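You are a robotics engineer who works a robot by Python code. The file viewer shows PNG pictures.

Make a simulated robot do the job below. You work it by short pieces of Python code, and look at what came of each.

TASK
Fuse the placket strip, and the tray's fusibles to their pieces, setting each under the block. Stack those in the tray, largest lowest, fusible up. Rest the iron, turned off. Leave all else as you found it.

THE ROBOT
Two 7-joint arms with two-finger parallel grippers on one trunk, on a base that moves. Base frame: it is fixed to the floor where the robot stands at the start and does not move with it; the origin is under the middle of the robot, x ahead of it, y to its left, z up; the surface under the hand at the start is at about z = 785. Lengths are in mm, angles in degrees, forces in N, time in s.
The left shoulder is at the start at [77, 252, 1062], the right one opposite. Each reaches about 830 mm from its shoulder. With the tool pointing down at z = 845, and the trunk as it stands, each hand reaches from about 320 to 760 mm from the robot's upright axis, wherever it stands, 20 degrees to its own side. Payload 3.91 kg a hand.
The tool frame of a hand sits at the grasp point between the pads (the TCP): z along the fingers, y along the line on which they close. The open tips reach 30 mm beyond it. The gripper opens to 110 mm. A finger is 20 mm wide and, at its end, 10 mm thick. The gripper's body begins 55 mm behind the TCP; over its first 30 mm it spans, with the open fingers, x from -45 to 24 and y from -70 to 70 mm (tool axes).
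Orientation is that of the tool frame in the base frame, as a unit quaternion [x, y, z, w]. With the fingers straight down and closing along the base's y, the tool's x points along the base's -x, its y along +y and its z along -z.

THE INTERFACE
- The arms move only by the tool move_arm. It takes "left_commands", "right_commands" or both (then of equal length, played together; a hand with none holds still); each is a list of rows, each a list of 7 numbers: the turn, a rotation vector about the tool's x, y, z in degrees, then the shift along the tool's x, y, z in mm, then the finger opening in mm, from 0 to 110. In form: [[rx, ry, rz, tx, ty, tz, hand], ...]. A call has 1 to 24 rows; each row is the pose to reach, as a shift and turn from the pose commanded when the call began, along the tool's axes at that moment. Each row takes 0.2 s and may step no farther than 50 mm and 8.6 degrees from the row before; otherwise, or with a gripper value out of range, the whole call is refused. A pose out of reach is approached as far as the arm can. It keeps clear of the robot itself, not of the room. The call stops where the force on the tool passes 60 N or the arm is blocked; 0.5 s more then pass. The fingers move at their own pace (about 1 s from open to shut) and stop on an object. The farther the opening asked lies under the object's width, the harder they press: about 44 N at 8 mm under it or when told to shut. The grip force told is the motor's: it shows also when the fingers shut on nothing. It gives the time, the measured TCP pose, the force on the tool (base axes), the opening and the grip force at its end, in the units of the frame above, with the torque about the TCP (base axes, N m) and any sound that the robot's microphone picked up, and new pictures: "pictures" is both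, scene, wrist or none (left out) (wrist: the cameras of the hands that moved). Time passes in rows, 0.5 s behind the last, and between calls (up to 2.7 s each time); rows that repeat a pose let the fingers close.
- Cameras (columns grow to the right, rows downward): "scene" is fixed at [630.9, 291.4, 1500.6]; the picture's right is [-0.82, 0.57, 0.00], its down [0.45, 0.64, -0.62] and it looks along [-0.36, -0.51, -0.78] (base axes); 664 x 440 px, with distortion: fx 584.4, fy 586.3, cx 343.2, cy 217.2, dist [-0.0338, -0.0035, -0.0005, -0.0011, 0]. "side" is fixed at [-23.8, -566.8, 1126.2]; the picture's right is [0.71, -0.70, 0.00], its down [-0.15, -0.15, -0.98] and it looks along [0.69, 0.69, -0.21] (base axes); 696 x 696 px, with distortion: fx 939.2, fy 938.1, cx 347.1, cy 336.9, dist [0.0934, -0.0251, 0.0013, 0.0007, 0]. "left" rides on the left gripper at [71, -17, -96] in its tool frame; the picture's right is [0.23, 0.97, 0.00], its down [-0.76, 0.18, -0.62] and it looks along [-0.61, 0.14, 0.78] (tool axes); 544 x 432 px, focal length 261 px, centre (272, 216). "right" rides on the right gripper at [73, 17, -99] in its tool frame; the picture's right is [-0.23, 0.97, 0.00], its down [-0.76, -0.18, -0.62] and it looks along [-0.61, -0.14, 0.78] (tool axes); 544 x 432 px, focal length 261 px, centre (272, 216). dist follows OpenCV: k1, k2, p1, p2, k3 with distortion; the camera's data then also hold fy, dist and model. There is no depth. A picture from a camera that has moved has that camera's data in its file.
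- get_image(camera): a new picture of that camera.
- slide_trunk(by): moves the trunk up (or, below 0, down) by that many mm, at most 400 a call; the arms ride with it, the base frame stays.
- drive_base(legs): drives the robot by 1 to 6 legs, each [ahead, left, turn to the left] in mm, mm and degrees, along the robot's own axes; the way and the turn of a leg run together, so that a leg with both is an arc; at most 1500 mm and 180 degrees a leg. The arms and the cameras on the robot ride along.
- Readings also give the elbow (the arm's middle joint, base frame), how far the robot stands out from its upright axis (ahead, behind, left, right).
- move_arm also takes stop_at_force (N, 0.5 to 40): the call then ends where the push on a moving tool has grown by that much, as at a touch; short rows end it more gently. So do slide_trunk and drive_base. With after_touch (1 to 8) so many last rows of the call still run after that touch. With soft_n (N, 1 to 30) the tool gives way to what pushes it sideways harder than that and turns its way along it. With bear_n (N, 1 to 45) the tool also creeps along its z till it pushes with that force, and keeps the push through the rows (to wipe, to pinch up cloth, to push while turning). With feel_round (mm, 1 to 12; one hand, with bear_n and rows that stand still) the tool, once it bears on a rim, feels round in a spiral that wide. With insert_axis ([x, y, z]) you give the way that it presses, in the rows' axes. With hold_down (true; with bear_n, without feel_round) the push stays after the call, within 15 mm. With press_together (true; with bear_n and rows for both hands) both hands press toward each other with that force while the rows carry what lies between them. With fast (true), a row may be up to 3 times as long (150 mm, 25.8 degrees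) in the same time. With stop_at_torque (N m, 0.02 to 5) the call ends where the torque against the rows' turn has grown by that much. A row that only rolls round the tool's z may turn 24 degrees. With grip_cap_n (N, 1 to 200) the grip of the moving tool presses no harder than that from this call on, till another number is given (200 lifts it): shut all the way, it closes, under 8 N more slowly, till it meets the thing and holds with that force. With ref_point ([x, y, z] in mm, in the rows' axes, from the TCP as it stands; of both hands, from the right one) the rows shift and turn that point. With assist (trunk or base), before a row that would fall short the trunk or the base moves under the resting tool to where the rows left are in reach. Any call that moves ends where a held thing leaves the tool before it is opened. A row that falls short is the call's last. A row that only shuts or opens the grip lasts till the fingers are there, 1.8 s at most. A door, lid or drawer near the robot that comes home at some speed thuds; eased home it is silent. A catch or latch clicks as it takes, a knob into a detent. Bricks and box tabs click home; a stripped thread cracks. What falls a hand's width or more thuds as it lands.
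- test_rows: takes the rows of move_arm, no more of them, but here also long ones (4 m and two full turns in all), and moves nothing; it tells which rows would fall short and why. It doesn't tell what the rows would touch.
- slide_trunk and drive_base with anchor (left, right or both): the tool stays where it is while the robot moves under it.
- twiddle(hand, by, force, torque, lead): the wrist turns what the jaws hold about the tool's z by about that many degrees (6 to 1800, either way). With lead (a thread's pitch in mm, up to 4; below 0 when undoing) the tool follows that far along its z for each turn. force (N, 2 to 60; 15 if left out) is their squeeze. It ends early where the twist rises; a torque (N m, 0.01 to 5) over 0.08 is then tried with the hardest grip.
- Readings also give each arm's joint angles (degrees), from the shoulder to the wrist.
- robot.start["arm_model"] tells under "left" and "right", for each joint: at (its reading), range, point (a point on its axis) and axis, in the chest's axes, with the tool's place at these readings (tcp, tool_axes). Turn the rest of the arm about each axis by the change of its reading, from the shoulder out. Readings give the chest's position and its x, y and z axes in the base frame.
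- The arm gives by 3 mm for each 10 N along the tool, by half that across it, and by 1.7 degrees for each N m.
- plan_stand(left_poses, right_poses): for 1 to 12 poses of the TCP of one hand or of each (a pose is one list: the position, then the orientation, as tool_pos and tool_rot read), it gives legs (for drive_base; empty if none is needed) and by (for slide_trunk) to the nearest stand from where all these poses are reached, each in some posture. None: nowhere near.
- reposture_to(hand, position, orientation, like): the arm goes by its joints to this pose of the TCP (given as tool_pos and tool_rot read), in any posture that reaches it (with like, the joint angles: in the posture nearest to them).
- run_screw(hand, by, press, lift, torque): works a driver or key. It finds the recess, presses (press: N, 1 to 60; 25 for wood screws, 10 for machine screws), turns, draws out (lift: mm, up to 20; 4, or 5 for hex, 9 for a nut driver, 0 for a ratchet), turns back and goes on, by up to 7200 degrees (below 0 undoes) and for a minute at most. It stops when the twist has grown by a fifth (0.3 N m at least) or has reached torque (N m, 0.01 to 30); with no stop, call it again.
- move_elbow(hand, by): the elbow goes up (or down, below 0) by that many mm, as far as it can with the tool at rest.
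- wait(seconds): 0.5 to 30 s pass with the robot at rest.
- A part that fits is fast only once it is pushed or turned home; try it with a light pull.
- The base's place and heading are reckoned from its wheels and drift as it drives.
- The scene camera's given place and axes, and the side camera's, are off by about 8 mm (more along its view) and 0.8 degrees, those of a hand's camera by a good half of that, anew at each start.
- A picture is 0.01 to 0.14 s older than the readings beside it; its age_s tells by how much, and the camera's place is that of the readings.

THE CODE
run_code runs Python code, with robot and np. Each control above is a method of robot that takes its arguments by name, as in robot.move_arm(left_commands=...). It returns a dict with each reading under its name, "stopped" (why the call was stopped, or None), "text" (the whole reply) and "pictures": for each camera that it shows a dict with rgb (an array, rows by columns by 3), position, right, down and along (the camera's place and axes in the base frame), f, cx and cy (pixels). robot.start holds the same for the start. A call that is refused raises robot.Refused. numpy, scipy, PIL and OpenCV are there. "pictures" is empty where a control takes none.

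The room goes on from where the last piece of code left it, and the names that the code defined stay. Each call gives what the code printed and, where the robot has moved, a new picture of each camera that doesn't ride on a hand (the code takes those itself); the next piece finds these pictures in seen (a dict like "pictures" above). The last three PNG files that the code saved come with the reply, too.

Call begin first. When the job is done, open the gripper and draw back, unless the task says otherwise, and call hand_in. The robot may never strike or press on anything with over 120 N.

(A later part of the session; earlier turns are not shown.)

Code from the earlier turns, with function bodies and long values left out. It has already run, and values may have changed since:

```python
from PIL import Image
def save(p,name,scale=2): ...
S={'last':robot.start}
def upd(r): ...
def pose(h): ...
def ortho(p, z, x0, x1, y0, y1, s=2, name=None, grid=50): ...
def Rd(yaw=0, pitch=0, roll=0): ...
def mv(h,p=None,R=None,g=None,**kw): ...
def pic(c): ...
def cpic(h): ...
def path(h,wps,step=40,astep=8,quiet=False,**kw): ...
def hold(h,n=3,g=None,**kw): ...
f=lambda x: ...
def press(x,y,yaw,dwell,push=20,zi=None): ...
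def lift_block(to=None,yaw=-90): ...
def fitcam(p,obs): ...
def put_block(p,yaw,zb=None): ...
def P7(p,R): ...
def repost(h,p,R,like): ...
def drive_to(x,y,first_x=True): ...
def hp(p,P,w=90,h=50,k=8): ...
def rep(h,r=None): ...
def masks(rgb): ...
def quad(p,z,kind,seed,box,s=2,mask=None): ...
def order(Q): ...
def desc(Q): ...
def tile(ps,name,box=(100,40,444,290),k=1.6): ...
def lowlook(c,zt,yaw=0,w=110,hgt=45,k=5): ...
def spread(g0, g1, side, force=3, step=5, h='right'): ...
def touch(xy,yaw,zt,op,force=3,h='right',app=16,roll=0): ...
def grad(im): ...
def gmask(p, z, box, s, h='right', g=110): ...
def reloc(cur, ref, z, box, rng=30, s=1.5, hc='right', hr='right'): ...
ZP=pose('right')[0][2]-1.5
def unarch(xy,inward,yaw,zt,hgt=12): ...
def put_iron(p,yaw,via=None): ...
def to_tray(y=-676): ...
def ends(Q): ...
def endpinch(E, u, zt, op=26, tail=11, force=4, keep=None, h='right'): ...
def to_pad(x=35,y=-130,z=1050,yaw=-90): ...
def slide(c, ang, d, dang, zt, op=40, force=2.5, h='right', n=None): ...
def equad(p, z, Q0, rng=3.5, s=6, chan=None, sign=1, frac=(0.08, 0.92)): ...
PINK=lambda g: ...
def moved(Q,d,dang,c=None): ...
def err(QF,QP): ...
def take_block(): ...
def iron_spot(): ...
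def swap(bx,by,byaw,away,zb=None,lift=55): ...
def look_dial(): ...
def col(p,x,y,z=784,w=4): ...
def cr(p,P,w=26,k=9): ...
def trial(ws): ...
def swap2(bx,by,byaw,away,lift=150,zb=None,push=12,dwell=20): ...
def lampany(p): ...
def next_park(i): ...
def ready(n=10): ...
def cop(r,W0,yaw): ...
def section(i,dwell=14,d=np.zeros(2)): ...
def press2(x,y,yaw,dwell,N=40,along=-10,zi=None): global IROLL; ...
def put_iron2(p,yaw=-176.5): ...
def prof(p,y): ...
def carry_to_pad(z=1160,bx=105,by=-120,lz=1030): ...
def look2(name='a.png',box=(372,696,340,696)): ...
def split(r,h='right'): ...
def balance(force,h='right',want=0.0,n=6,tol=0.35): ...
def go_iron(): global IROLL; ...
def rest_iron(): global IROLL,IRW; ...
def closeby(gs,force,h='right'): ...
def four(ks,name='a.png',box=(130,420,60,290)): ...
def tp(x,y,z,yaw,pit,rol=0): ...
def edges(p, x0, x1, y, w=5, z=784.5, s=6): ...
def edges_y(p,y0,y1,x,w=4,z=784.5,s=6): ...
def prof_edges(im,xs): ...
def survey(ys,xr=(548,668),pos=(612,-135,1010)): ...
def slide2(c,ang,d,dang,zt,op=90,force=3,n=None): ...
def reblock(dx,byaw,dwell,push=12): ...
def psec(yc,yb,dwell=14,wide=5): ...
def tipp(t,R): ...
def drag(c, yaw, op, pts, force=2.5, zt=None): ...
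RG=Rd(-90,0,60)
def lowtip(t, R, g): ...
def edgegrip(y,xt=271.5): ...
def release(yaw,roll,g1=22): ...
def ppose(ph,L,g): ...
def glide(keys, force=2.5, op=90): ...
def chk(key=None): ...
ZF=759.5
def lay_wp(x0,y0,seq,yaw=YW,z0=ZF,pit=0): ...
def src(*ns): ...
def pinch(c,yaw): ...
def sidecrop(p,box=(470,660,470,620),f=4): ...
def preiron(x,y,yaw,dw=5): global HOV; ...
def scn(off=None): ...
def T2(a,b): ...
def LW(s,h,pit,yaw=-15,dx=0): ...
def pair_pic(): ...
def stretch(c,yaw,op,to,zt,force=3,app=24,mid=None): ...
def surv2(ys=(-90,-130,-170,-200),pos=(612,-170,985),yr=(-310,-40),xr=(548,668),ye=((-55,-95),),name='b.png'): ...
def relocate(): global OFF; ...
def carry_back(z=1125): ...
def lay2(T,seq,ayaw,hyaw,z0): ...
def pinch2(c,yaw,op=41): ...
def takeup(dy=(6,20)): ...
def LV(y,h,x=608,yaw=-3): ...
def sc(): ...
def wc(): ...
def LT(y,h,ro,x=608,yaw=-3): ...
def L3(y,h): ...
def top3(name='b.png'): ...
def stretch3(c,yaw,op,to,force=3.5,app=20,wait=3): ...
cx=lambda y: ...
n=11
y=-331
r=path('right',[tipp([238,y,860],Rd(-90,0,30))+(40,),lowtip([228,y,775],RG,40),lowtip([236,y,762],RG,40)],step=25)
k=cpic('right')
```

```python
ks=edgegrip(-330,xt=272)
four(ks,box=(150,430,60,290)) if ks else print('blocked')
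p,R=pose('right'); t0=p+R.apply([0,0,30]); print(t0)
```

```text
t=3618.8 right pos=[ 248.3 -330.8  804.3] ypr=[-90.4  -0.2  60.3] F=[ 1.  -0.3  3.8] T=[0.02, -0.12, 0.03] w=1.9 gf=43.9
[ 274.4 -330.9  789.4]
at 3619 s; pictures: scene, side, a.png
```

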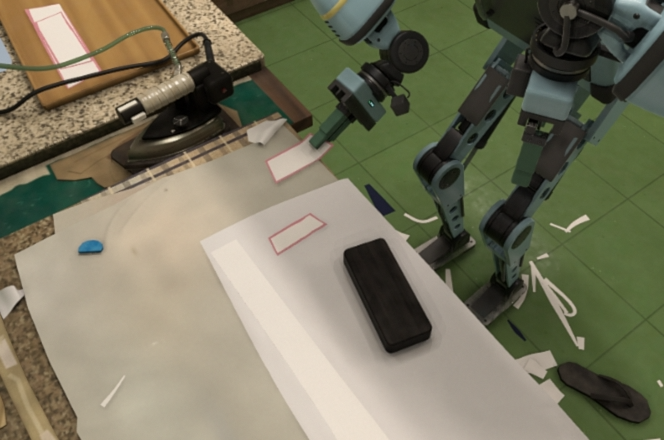

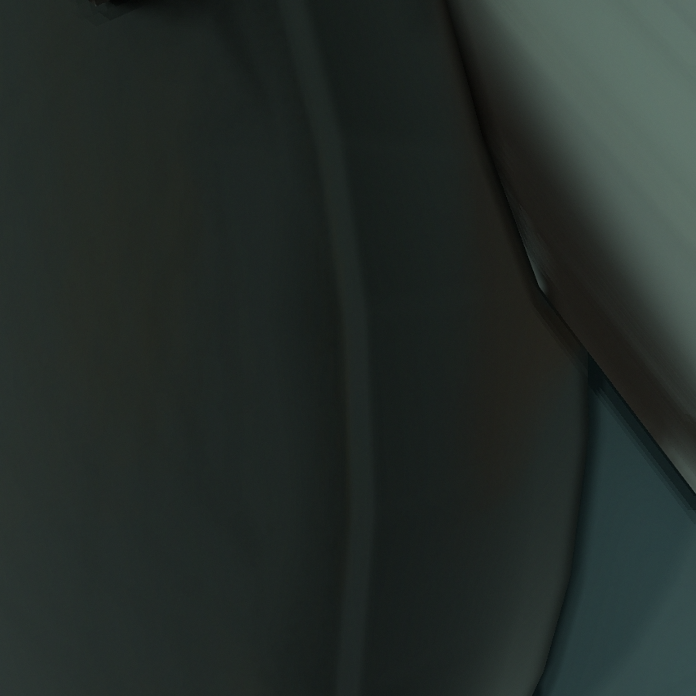

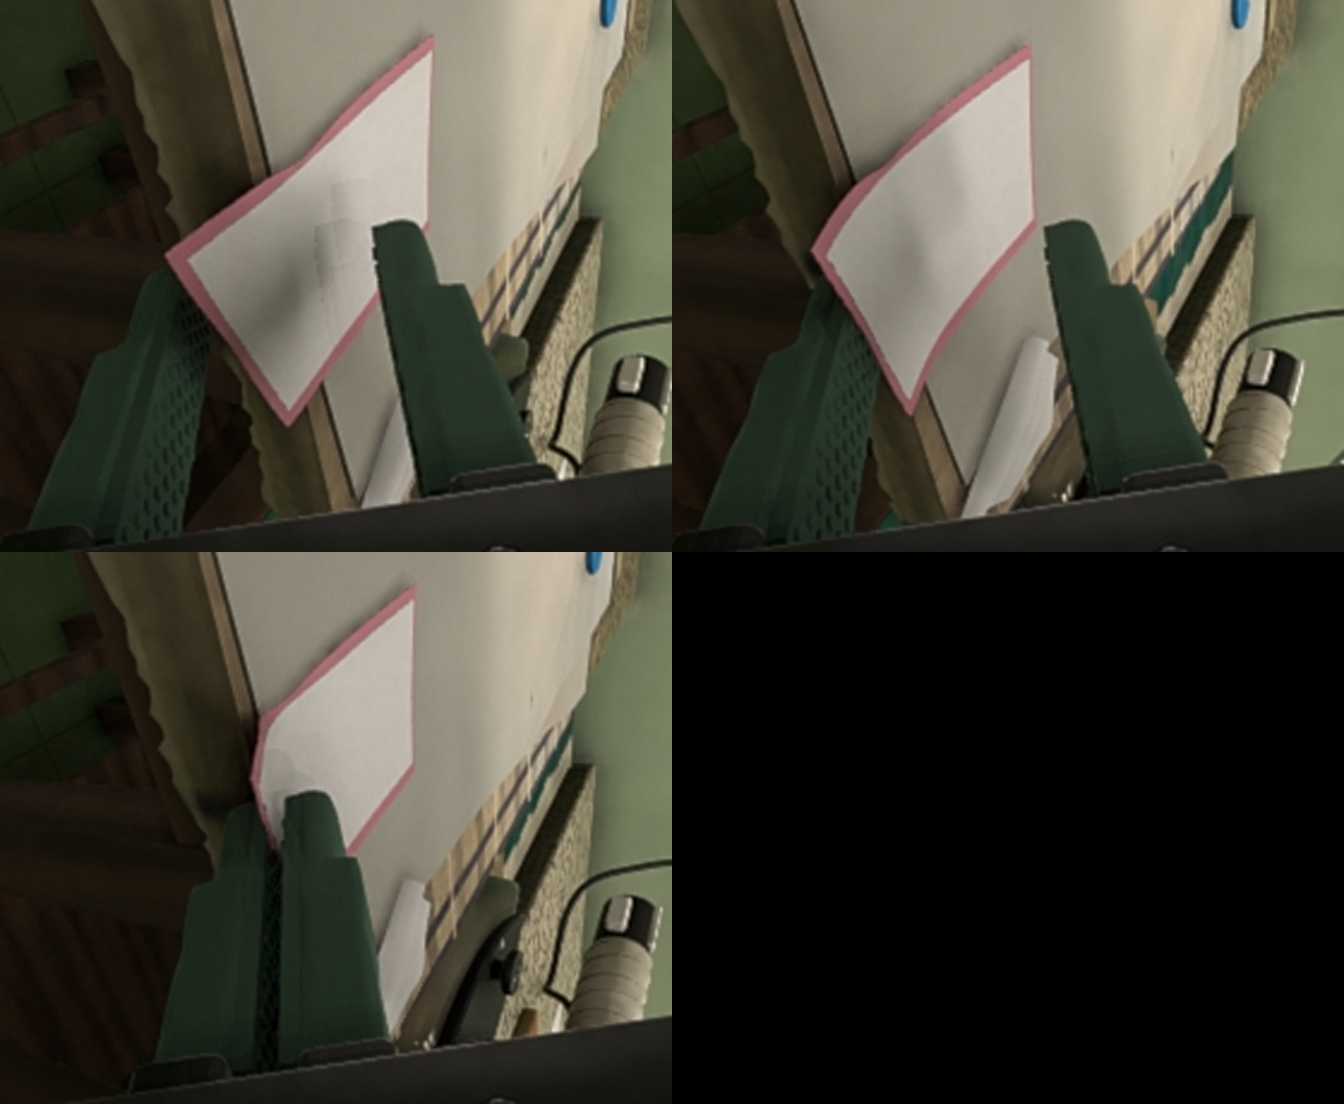

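```python
seq=[([0,0,6],59),([3,0,25],52),([10,0,70],38),([25,0,130],22),([45,0,190],8),([60,0,240],0)]
r=path('right',[tipp(t0+np.array(d),Rd(-90,0,ro))+(0,) for d,ro in seq[:3]],step=10,astep=3); k1=cpic('right')
r=path('right',[tipp(t0+np.array(d),Rd(-90,0,ro))+(0,) for d,ro in seq[3:]],step=14,astep=3); k2=cpic('right')
four([k1,k2],box=(150,430,60,290))
```

```text
t=3621.3 right pos=[ 265.3 -331.2  882.5] ypr=[-89.9   0.   37.6] F=[1.  0.6 0.7] T=[0.04, -0.03, -0.01] w=1.9 gf=43.6
t=3624.9 right pos=[ 334.9 -330.4 1059.2] ypr=[-89.7  -0.2   0.2] F=[ 0.3  0.  -0.2] T=[-0.02, -0.02, 0.04] w=1.9 gf=44.3
at 3625 s; pictures: scene, side, a.png
```

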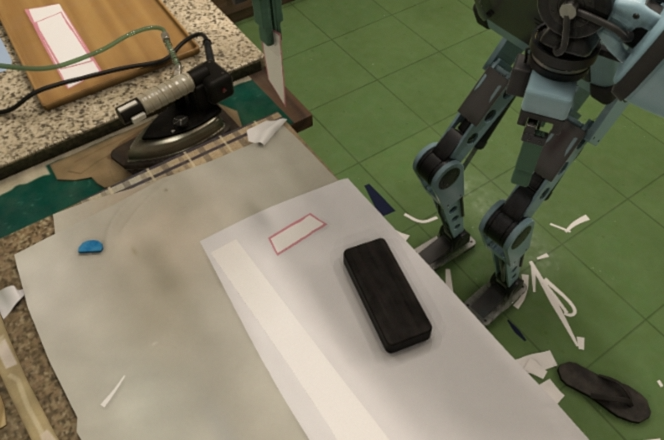

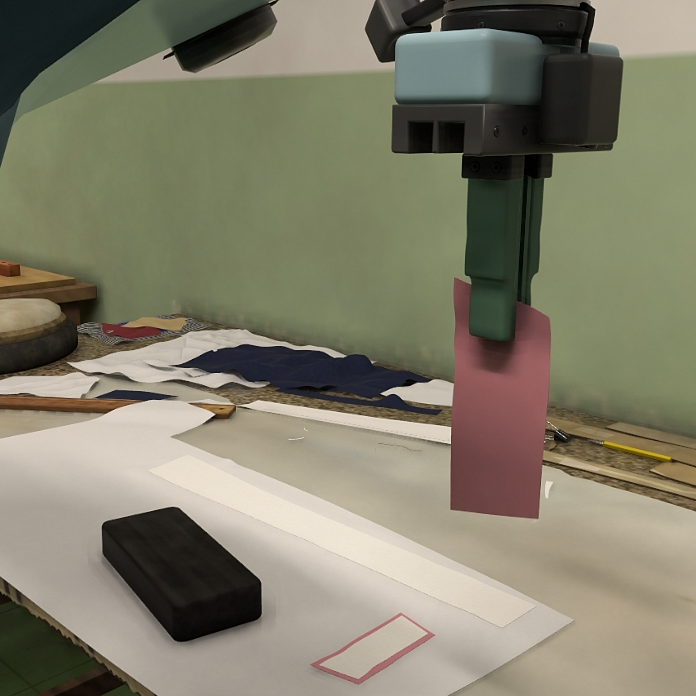

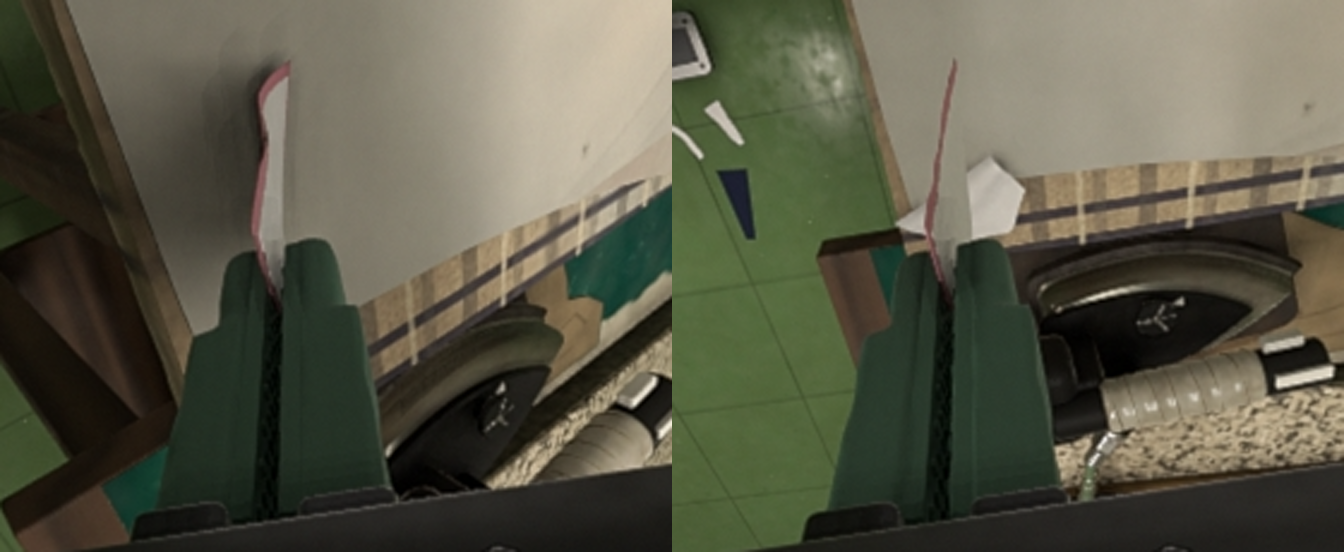

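```python
carry_back(z=1125)
rep('right')
mv('right',[470,-960,1000],Rd(-2),0,step=14)
k=cpic('right'); save(k,'a.png',1.6)
ortho(k,ZF+3,400,600,-1100,-780,s=3,name='b.png',grid=20);
```

```text
t=3629.9 right pos=[ 121.6 -529.3 1124.8] ypr=[-60.4   0.3  -0.2] F=[0.  1.1 0.4] T=[0.0, -0.01, -0.08] w=1.9 gf=44.3
base [-83.6, -257.2, -0.5] None
base [-79.5, -757.6, -0.5] None
t=3644.2 right pos=[ 449.4 -929.  1097.9] ypr=[-2.1  0.3 -0.2] F=[-0.3  0.4  0. ] T=[0.03, -0.02, -0.03] w=1.9 gf=44.4
t=3644.2 right pos=[ 449.4 -929.  1097.9] ypr=[-2.1  0.3 -0.2] F=[-0.3  0.4  0. ] T=[0.03, -0.02, -0.03] w=1.9 gf=44.4
t=3647.4 right pos=[ 470.1 -961.5 1001.8] ypr=[-2.2 -0.3  0.2] F=[-0.8  0.5 -0.5] T=[0.01, -0.01, -0.04] w=1.9 gf=43.9
at 3647 s; pictures: scene, side, a.png, b.png
```

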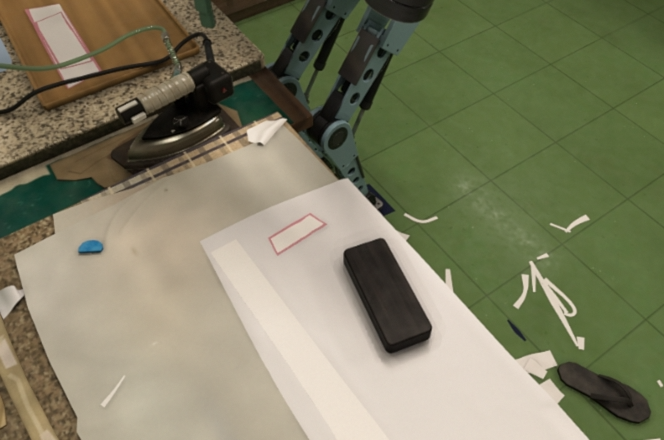

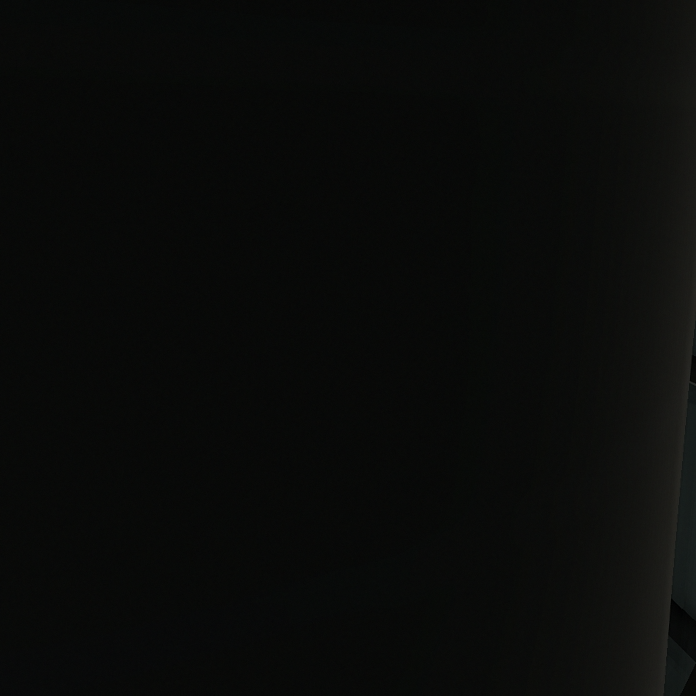

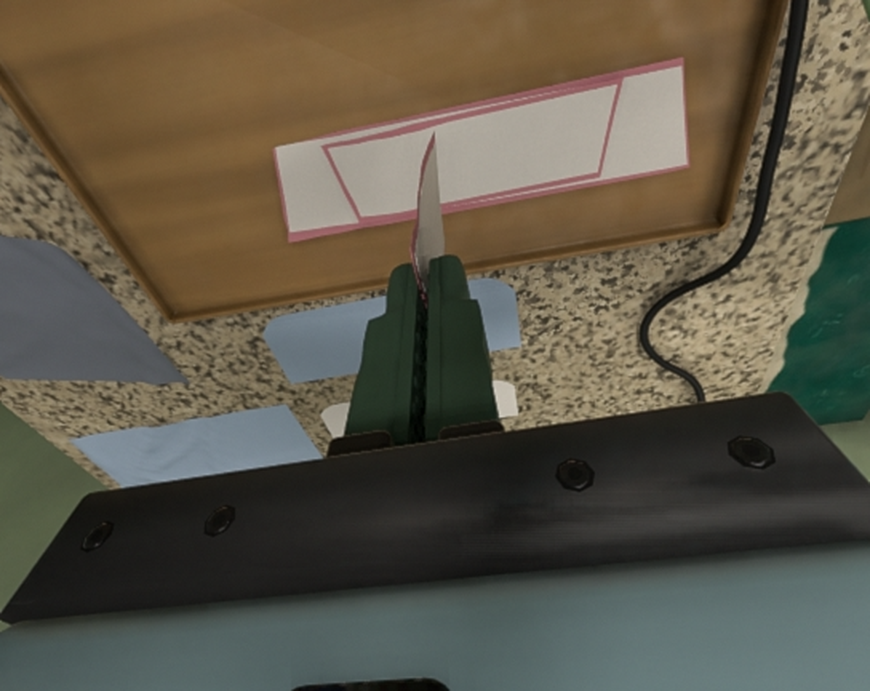

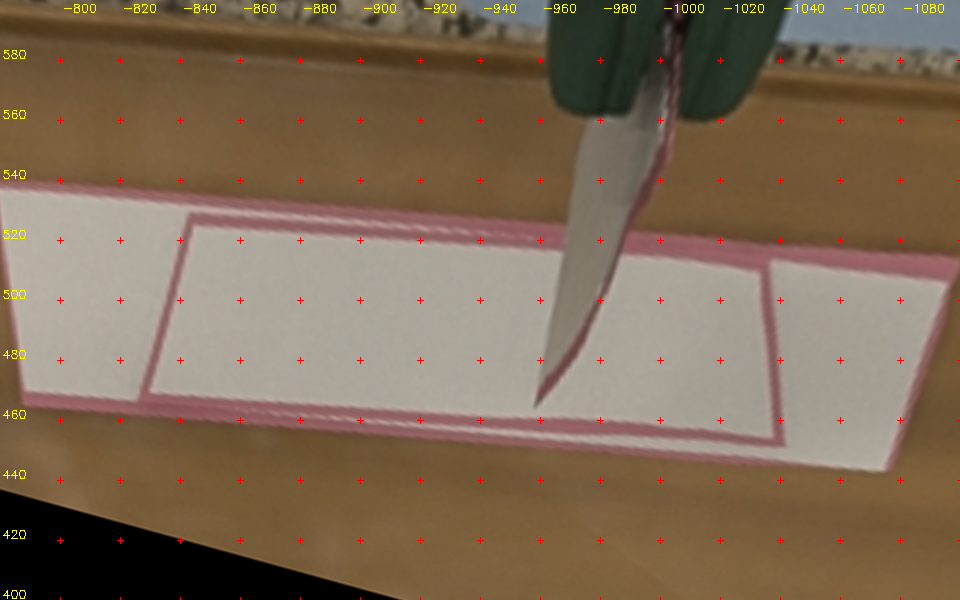

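```python
Cs=np.array([490.3,-936.5]); ay=-4; u=Rd(ay).apply([0,1,0])[:2]; print(u)
T=Cs+54*u+np.array([1.4,0])
z0=ZF+3
r=path('right',lay2(T,[(45,170,15),(55,120,35),(57,95,42)],ay,ay,z0),step=12,astep=3)
k1=cpic('right')
r=path('right',lay2(T,[(57,78,42)],ay,ay,z0),step=6,astep=3)
k2=cpic('right')
four([k1,k2],box=(150,430,40,270))
ortho(k2,z0,430,560,-1000,-800,s=4,name='b.png',grid=20);
```

```text
[0.1 1. ]
t=3650.9 right pos=[ 491.  -958.7  878.9] ypr=[-3.7  0.2 42.1] F=[-0.1  0.7  0.1] T=[-0.04, 0.03, 0.03] w=1.9 gf=44.0
t=3652.3 right pos=[ 488.8 -961.2  863.1] ypr=[-4.2  0.1 41.8] F=[ 0.  -0.4 -0.6] T=[-0.05, 0.0, 0.0] w=1.9 gf=43.7
at 3652 s; pictures: scene, side, a.png, b.png
```

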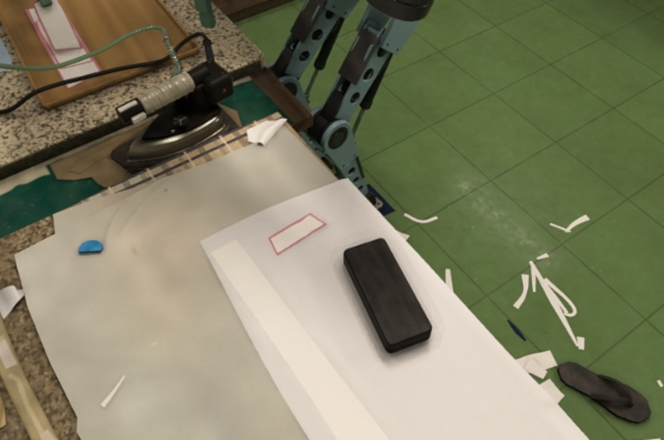

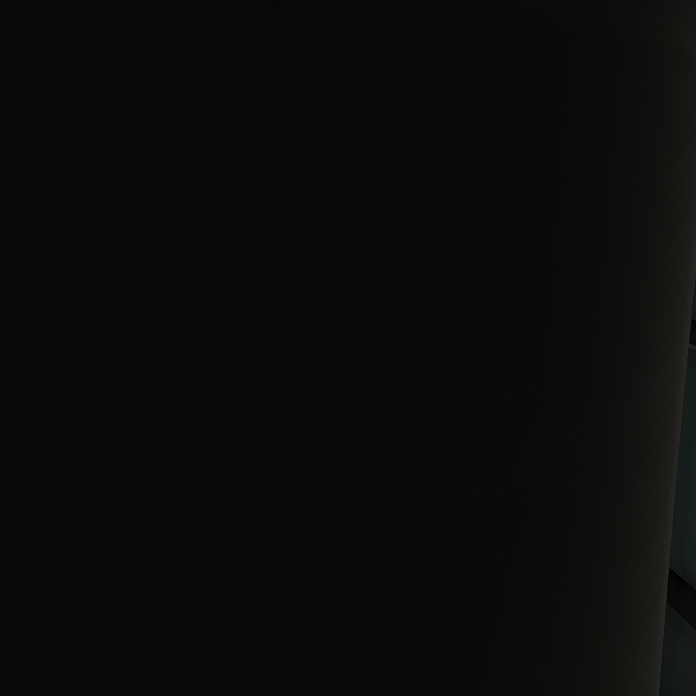

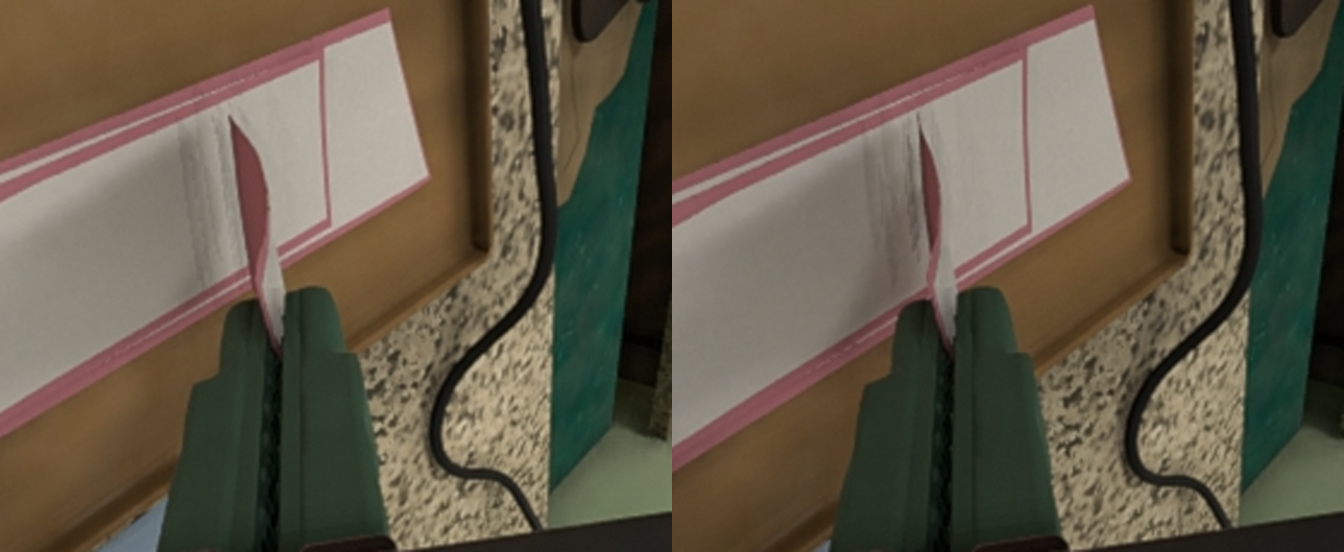

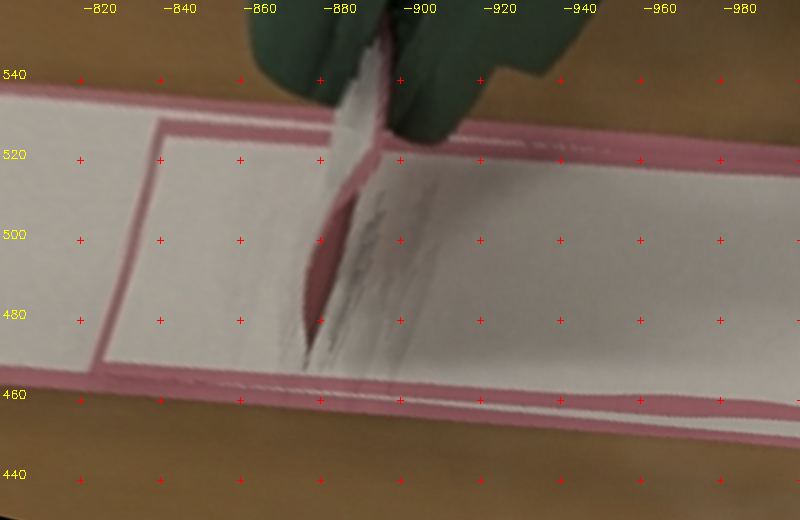

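```python
r=path('right',lay2(T,[(58,72,42),(64,63,42),(71,53,43)],ay,ay,z0),step=4,astep=3)
k1=cpic('right')
r=path('right',lay2(T,[(79,39,44),(84,26,44)],ay,ay,z0),step=4,astep=3)
k2=cpic('right')
four([k1,k2],box=(150,430,40,270))
ortho(k2,z0,430,560,-1000,-800,s=4,name='b.png',grid=20);
```

```text
t=3654.5 right pos=[ 490.1 -973.   836.7] ypr=[-3.8 -0.1 43.1] F=[-0.3  1.1  0. ] T=[0.0, 0.04, -0.03] w=1.9 gf=44.3
t=3656.8 right pos=[ 486.3 -986.5  808.8] ypr=[-4.   0.  43.9] F=[-0.2  0.1  0.3] T=[-0.04, 0.01, 0.02] w=1.9 gf=43.6
at 3657 s; pictures: scene, side, a.png, b.png
```

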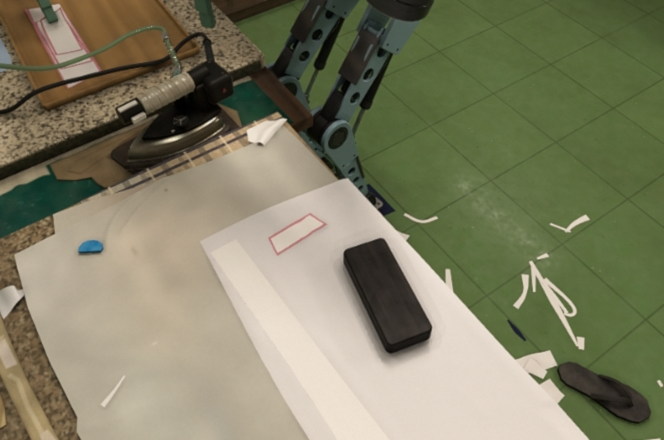

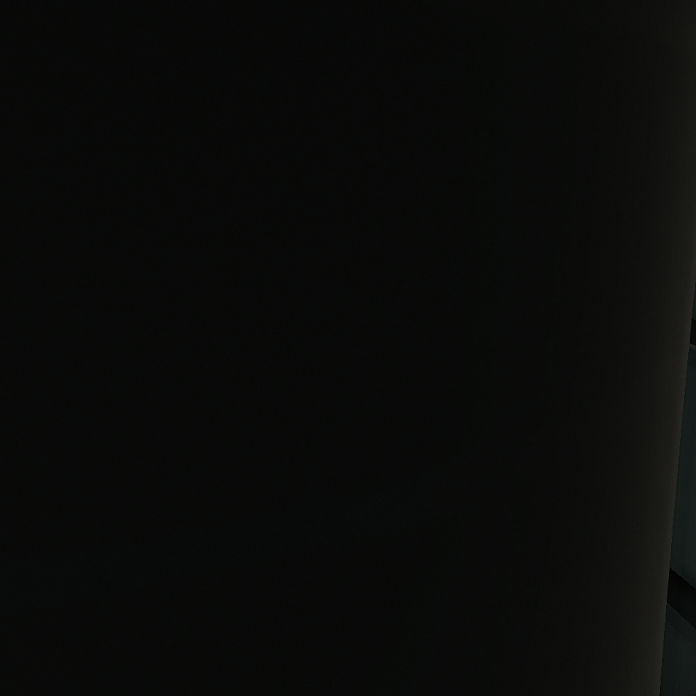

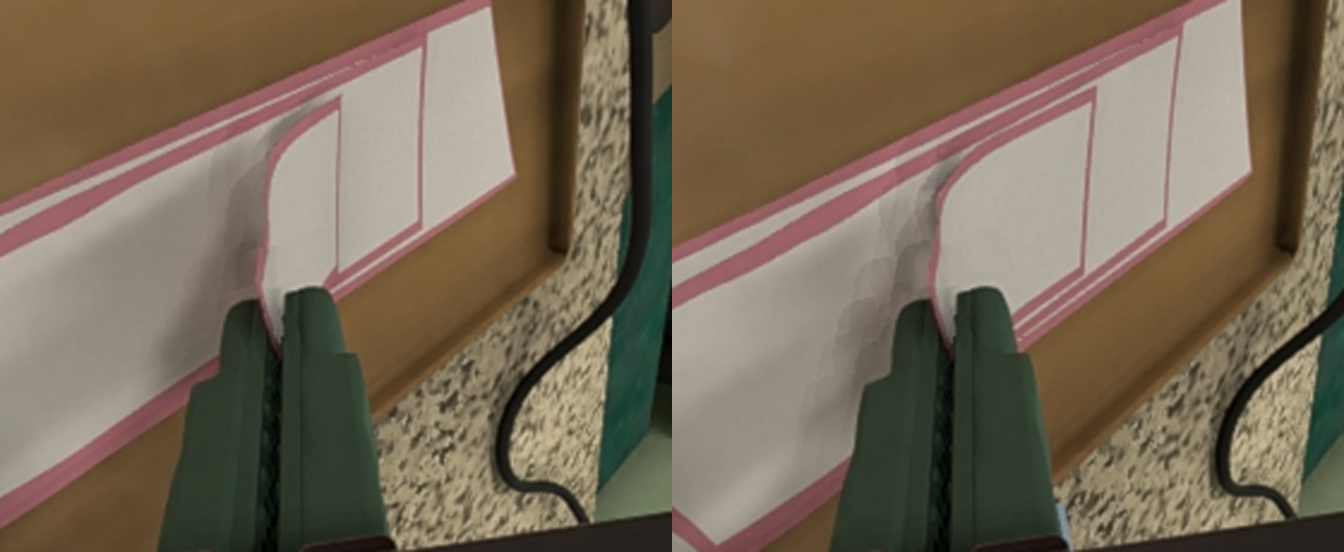

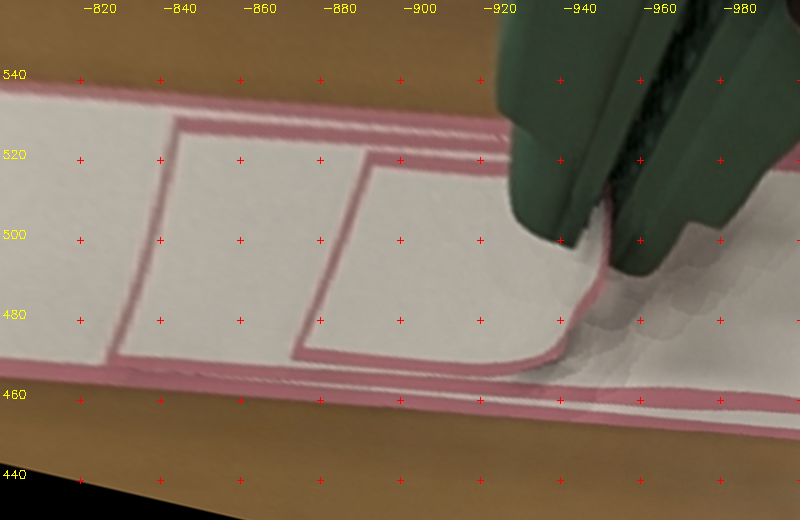

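```python
r=path('right',lay2(T,[(87,14,44)],ay,ay,z0),step=3,stop_at_force=4)
ks=release(ay,44)
mv('right',[490,-985,900],Rd(ay,0,15),22,step=14,astep=4)
mv('right',[480,-935,930],Rd(ay),110,step=14,astep=4); hold('right',2,110)
k=cpic('right'); four(ks,box=(150,430,40,270))
ortho(k,ZF+4,420,570,-1100,-770,s=3.5,name='b.png',grid=20);
```

```text
t=3658.0 right pos=[ 489.5 -989.9  800.7] ypr=[-4.   0.  43.9] F=[ 0.3 -0.3 -0.2] T=[-0.03, 0.03, 0.01] w=1.9 gf=43.7
t=3663.4 right pos=[ 491.7 -985.7  898.5] ypr=[-4.1 -0.3 15. ] F=[-0.6 -1.1  0.4] T=[-0.01, -0.03, 0.02] w=22.3 gf=0.1
t=3664.7 right pos=[ 478.8 -934.7  930.3] ypr=[-4.1  0.6  0. ] F=[-0.2  0.  -1.2] T=[-0.03, 0.0, -0.01] w=110.0 gf=0.0
t=3665.2 right pos=[ 478.8 -934.9  930.3] ypr=[-4.   0.5  0.1] F=[ 0.2 -0.4  0. ] T=[-0.01, -0.01, 0.01] w=110.0 gf=0.0
at 3665 s; pictures: scene, side, a.png, b.png
```

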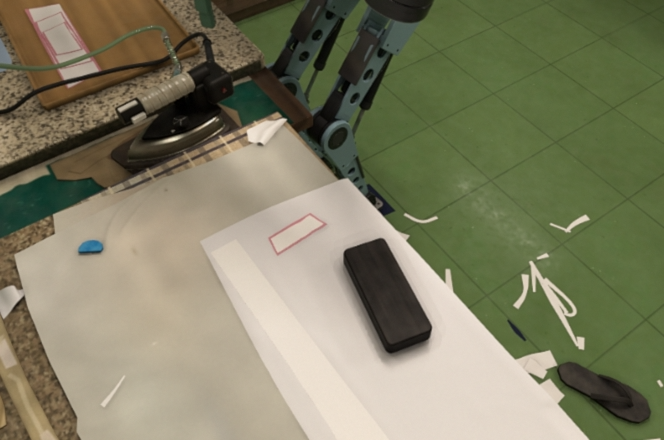

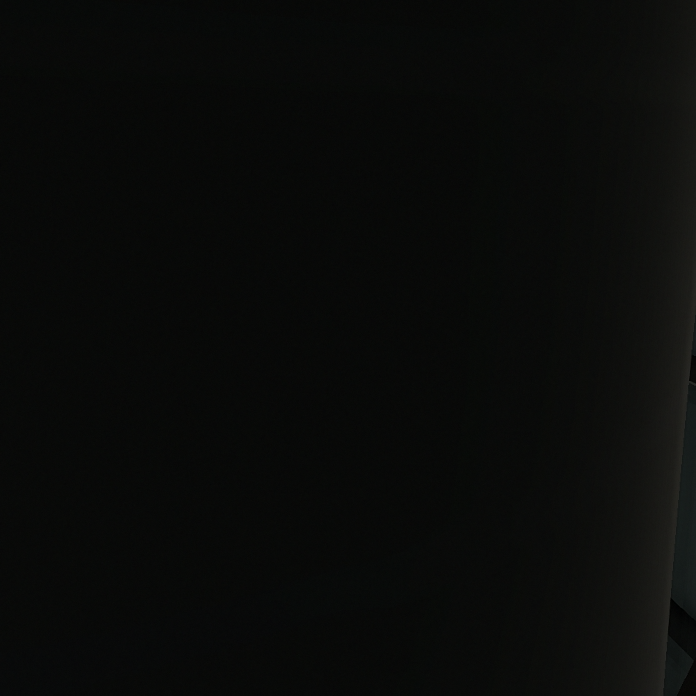

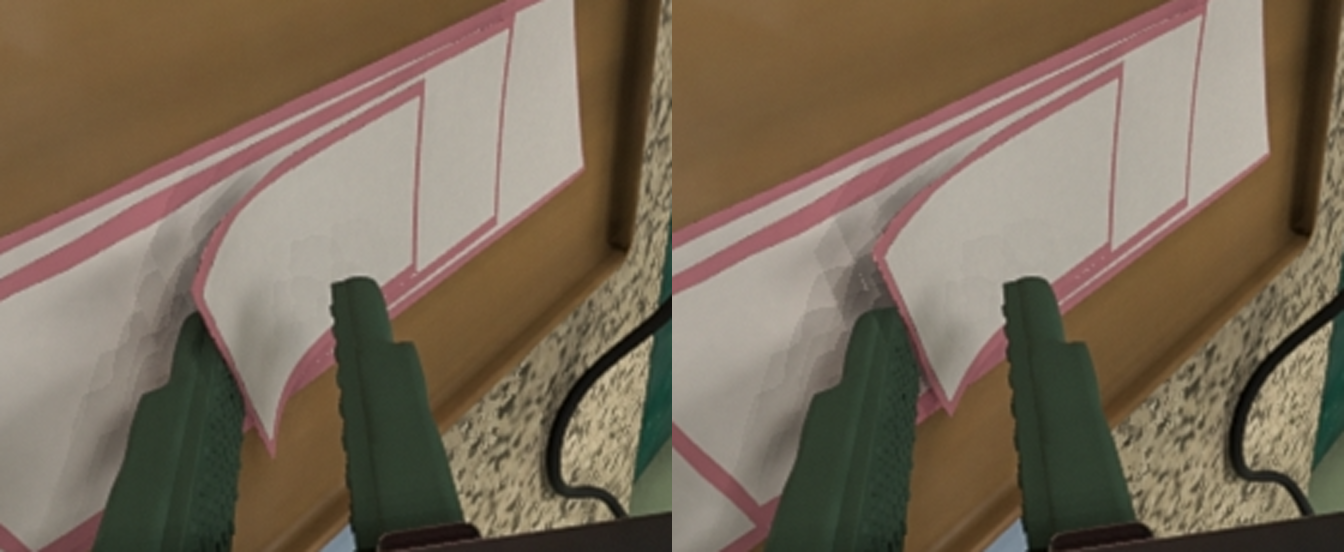

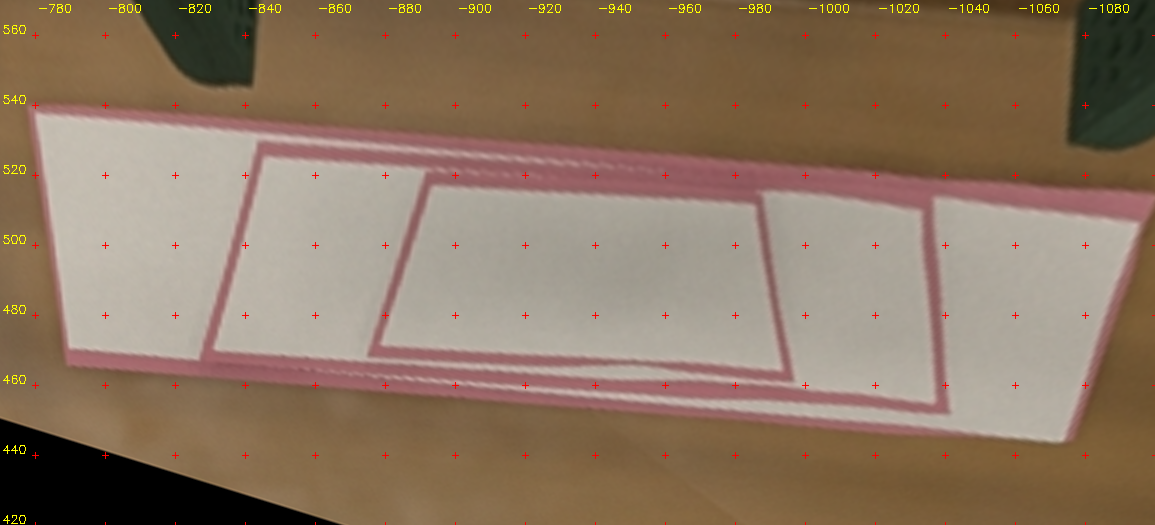

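```python
b=S['last']['robot x, y, heading']
r=path('right',[([470,-940,1060],Rd(-4),60),([b[0]+335,b[1]-270,1125],Rd(-60),60)],step=25,astep=6); assert not r['bad']
drive_to(b[0],-230,first_x=False); drive_to(-170,-230)
r=path('right',[([300,-330,1050],Rd(-80),110),([397,-195,940],Rd(-90),110)],step=25,astep=6)
k=cpic('right'); save(k,'a.png',1.6)
ortho(k,785.5,260,500,-380,-140,s=4,name='b.png',grid=20);
print(desc(quad(k,785.5,'pink',(397,-205),(300,500,-280,-140))))
```

```text
t=3668.9 right pos=[  255.1 -1028.   1126.2] ypr=[-60.3   0.   -0.3] F=[ 0.2 -0.1  0.9] T=[-0.01, 0.02, 0.02] w=60.6 gf=0.1
base [-86.1, -237.3, -1.0] None
base [-167.9, -231.4, -0.7] None
t=3679.9 right pos=[ 394.1 -194.7  941.3] ypr=[-90.1   0.1   0.1] F=[0.6 0.2 0.1] T=[-0.01, 0.03, -0.02] w=110.0 gf=0.0
{'c': array([ 399.2, -207. ], dtype=float32), 'ang': 179.81, 'L': 91.5, 'l': 77.1, 'W': 34.5}
at 3680 s; pictures: scene, side, a.png, b.png
```

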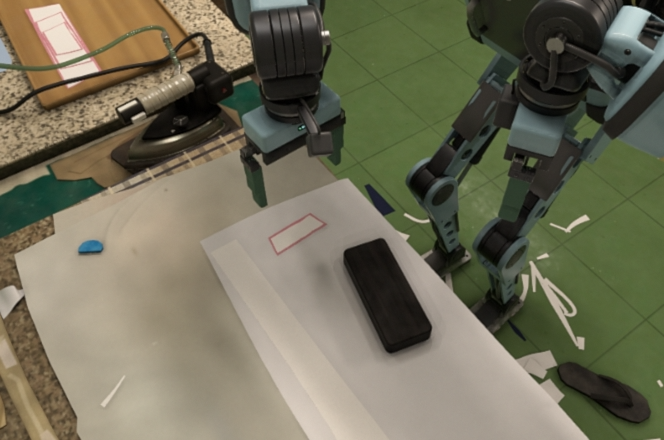

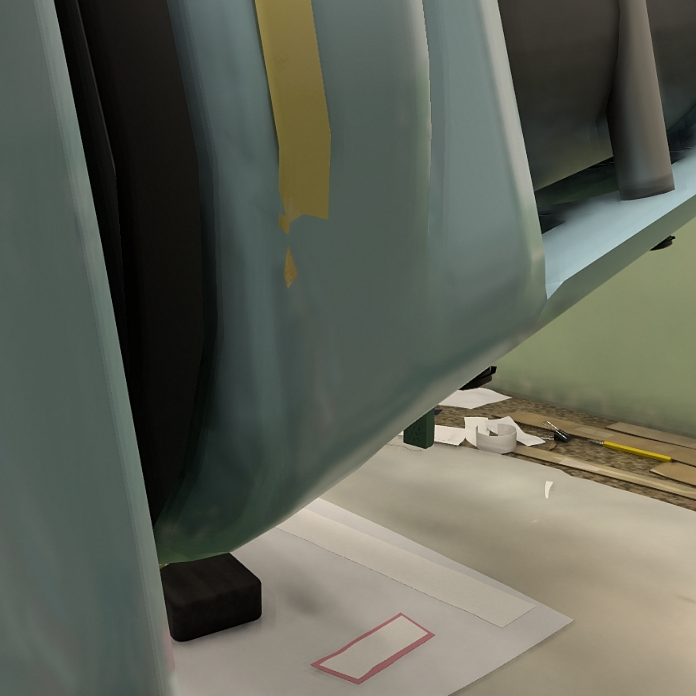

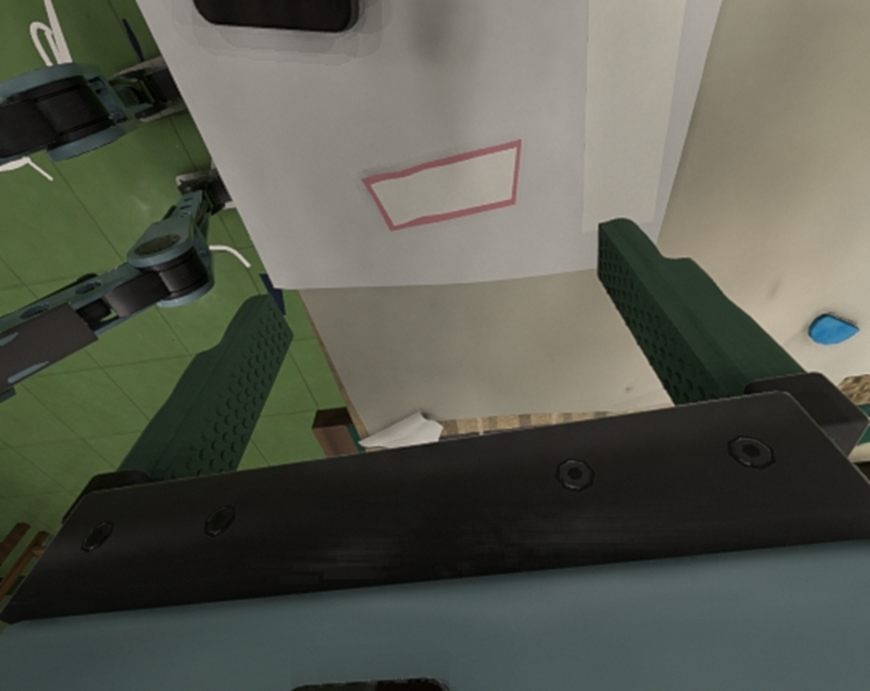

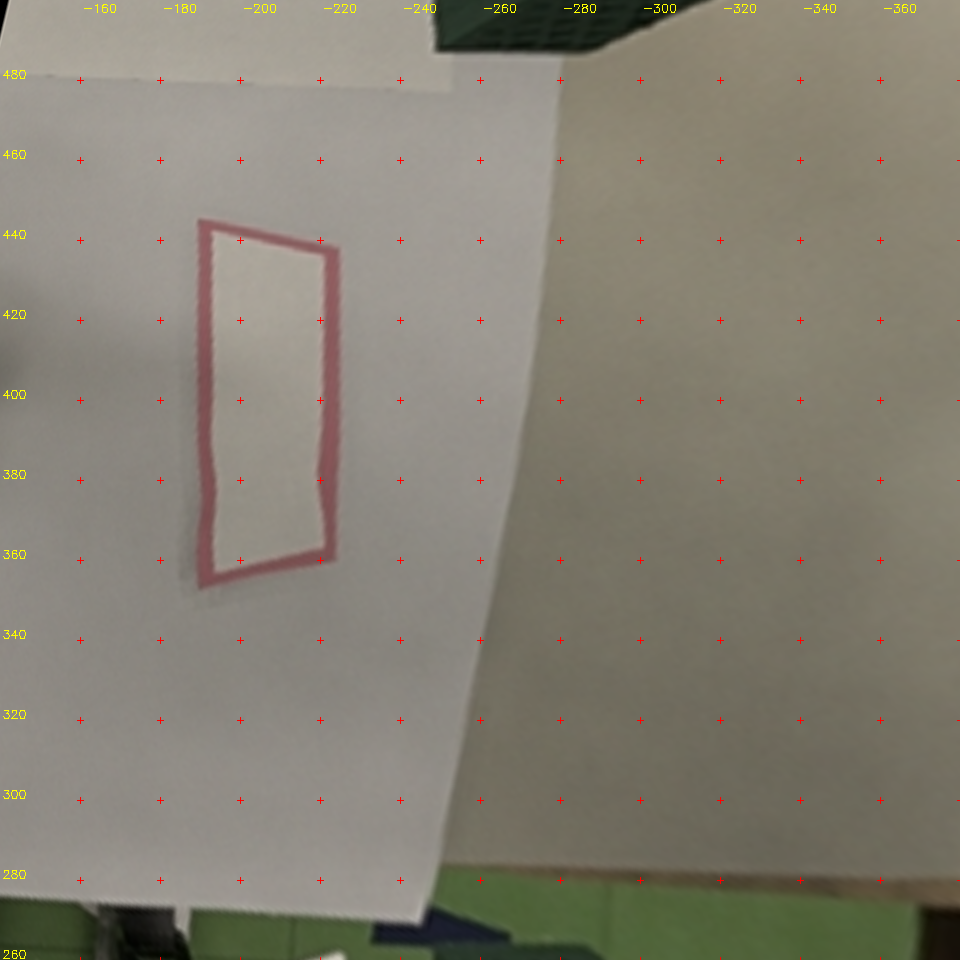

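```python
n=7
drag((400,-207.5),-90,40,[(0,-35*(i+1)/n,0) for i in range(n)],force=2.0,zt=ZP+2)
mv('right',[397,-215,940],Rd(-90),110,quiet=True); hold('right',2,110)
k=cpic('right')
ortho(k,785.5,260,500,-380,-140,s=4,name='b.png',grid=20);
print(desc(quad(k,785.5,'pink',(397,-240),(300,500,-320,-140))))
```

```text
t=3686.0 right pos=[ 400.9 -208.5  816.7] ypr=[-90.1   0.2  -0.1] F=[-1.1 -0.9  2.1] T=[0.02, -0.01, -0.03] w=39.6 gf=0.0
split [0.03] t=3687.1 right pos=[ 400.9 -208.5  816.6] ypr=[-90.1   0.2   0. ] F=[0.2 0.  5.8] T=[0.01, -0.01, 0.02] w=39.6 gf=0.0
t=3689.1 right pos=[ 401.2 -242.8  816.5] ypr=[-90.1   0.2  -0.1] F=[0.4 1.7 2.8] T=[0.03, -0.03, -0.01] w=39.6 gf=0.1
t=3692.7 right pos=[ 396.4 -213.8  942.9] ypr=[-89.9   0.1   0.1] F=[ 0.1  0.1 -0.1] T=[-0.01, 0.01, 0.01] w=109.5 gf=0.1
{'c': array([ 399.3, -241.2], dtype=float32), 'ang': 179.75, 'L': 91.9, 'l': 77.4, 'W': 34.4}
at 3693 s; pictures: scene, side, b.png
```

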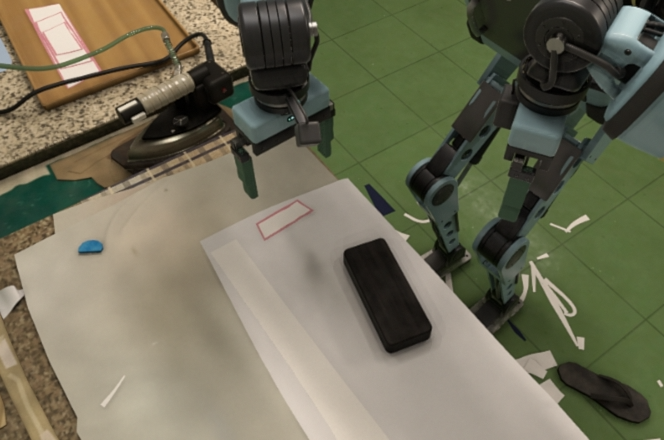

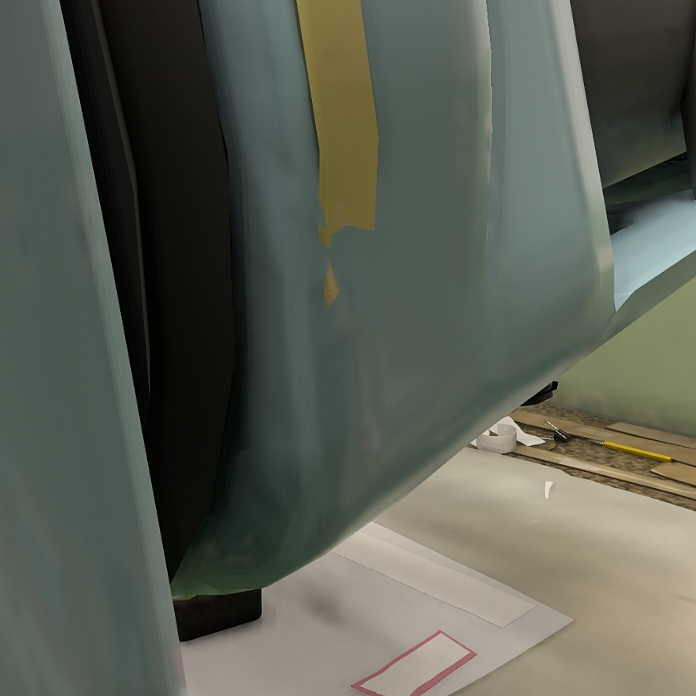

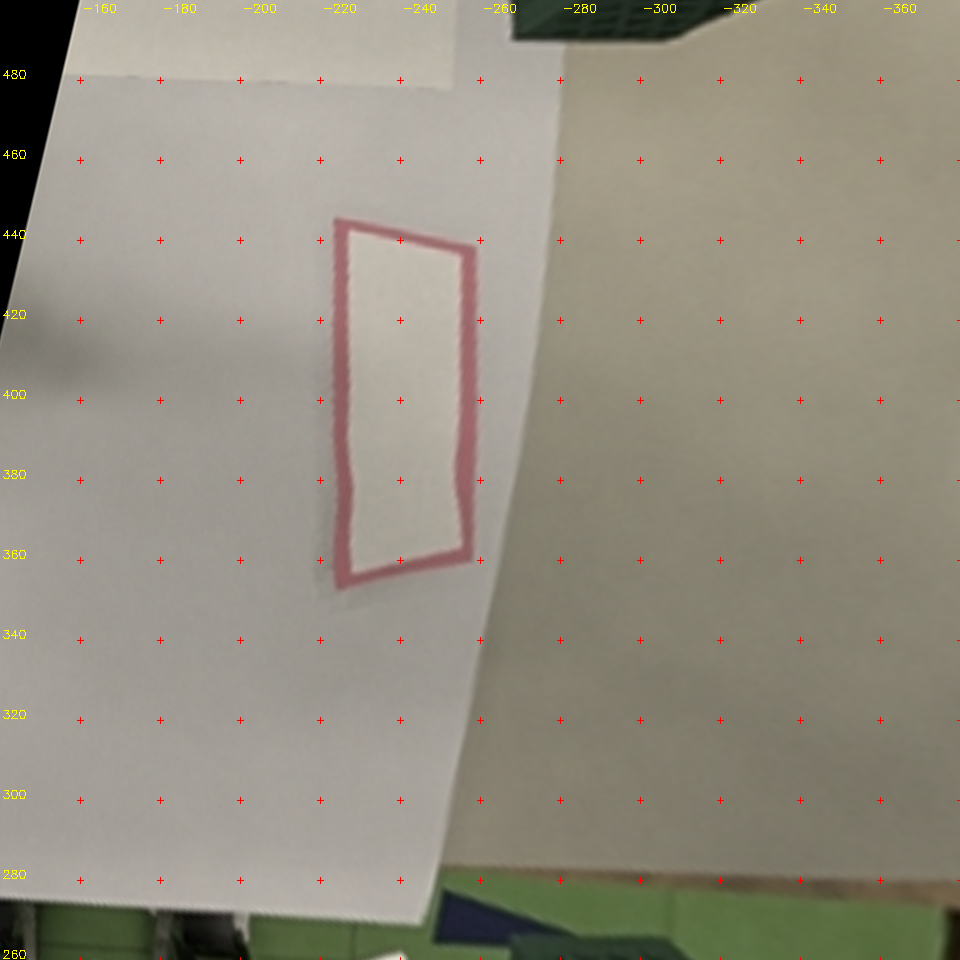

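```python
pts=[(0,-84*(i+1)/14,0) for i in range(14)]+[(-40*(i+1)/7,-84,0) for i in range(7)]
drag((400,-241.5),-90,40,pts,force=2.0,zt=ZP+2)
mv('right',[340,-300,930],Rd(-90),110,quiet=True); hold('right',2,110)
k=cpic('right')
ortho(k,784.5,240,480,-420,-200,s=4,name='b.png',grid=20);
print(desc(quad(k,784.5,'pink',(360,-325),(290,460,-380,-280))))
```

```text
t=3697.3 right pos=[ 400.9 -240.8  818.1] ypr=[-89.9  -0.    0. ] F=[-0.6  0.1  2.7] T=[0.02, 0.03, 0.02] w=40.0 gf=0.1
split [0.32] t=3698.2 right pos=[ 400.8 -240.8  818.1] ypr=[-89.9  -0.    0. ] F=[ 0.6 -0.3  1.5] T=[0.0, -0.03, -0.03] w=40.0 gf=0.0
t=3702.8 right pos=[ 359.7 -323.6  816.6] ypr=[-89.9  -0.1   0.1] F=[0.4 0.9 2.9] T=[-0.01, 0.02, 0.01] w=40.0 gf=0.0
t=3706.0 right pos=[ 339.3 -299.3  932.6] ypr=[-89.9  -0.1   0.1] F=[-0.3  1.3  0.1] T=[0.03, 0.0, 0.02] w=110.0 gf=0.1
{'c': array([ 361. , -323.7], dtype=float32), 'ang': -179.72, 'L': 91.9, 'l': 77.3, 'W': 34.7}
at 3706 s; pictures: scene, side, b.png
```

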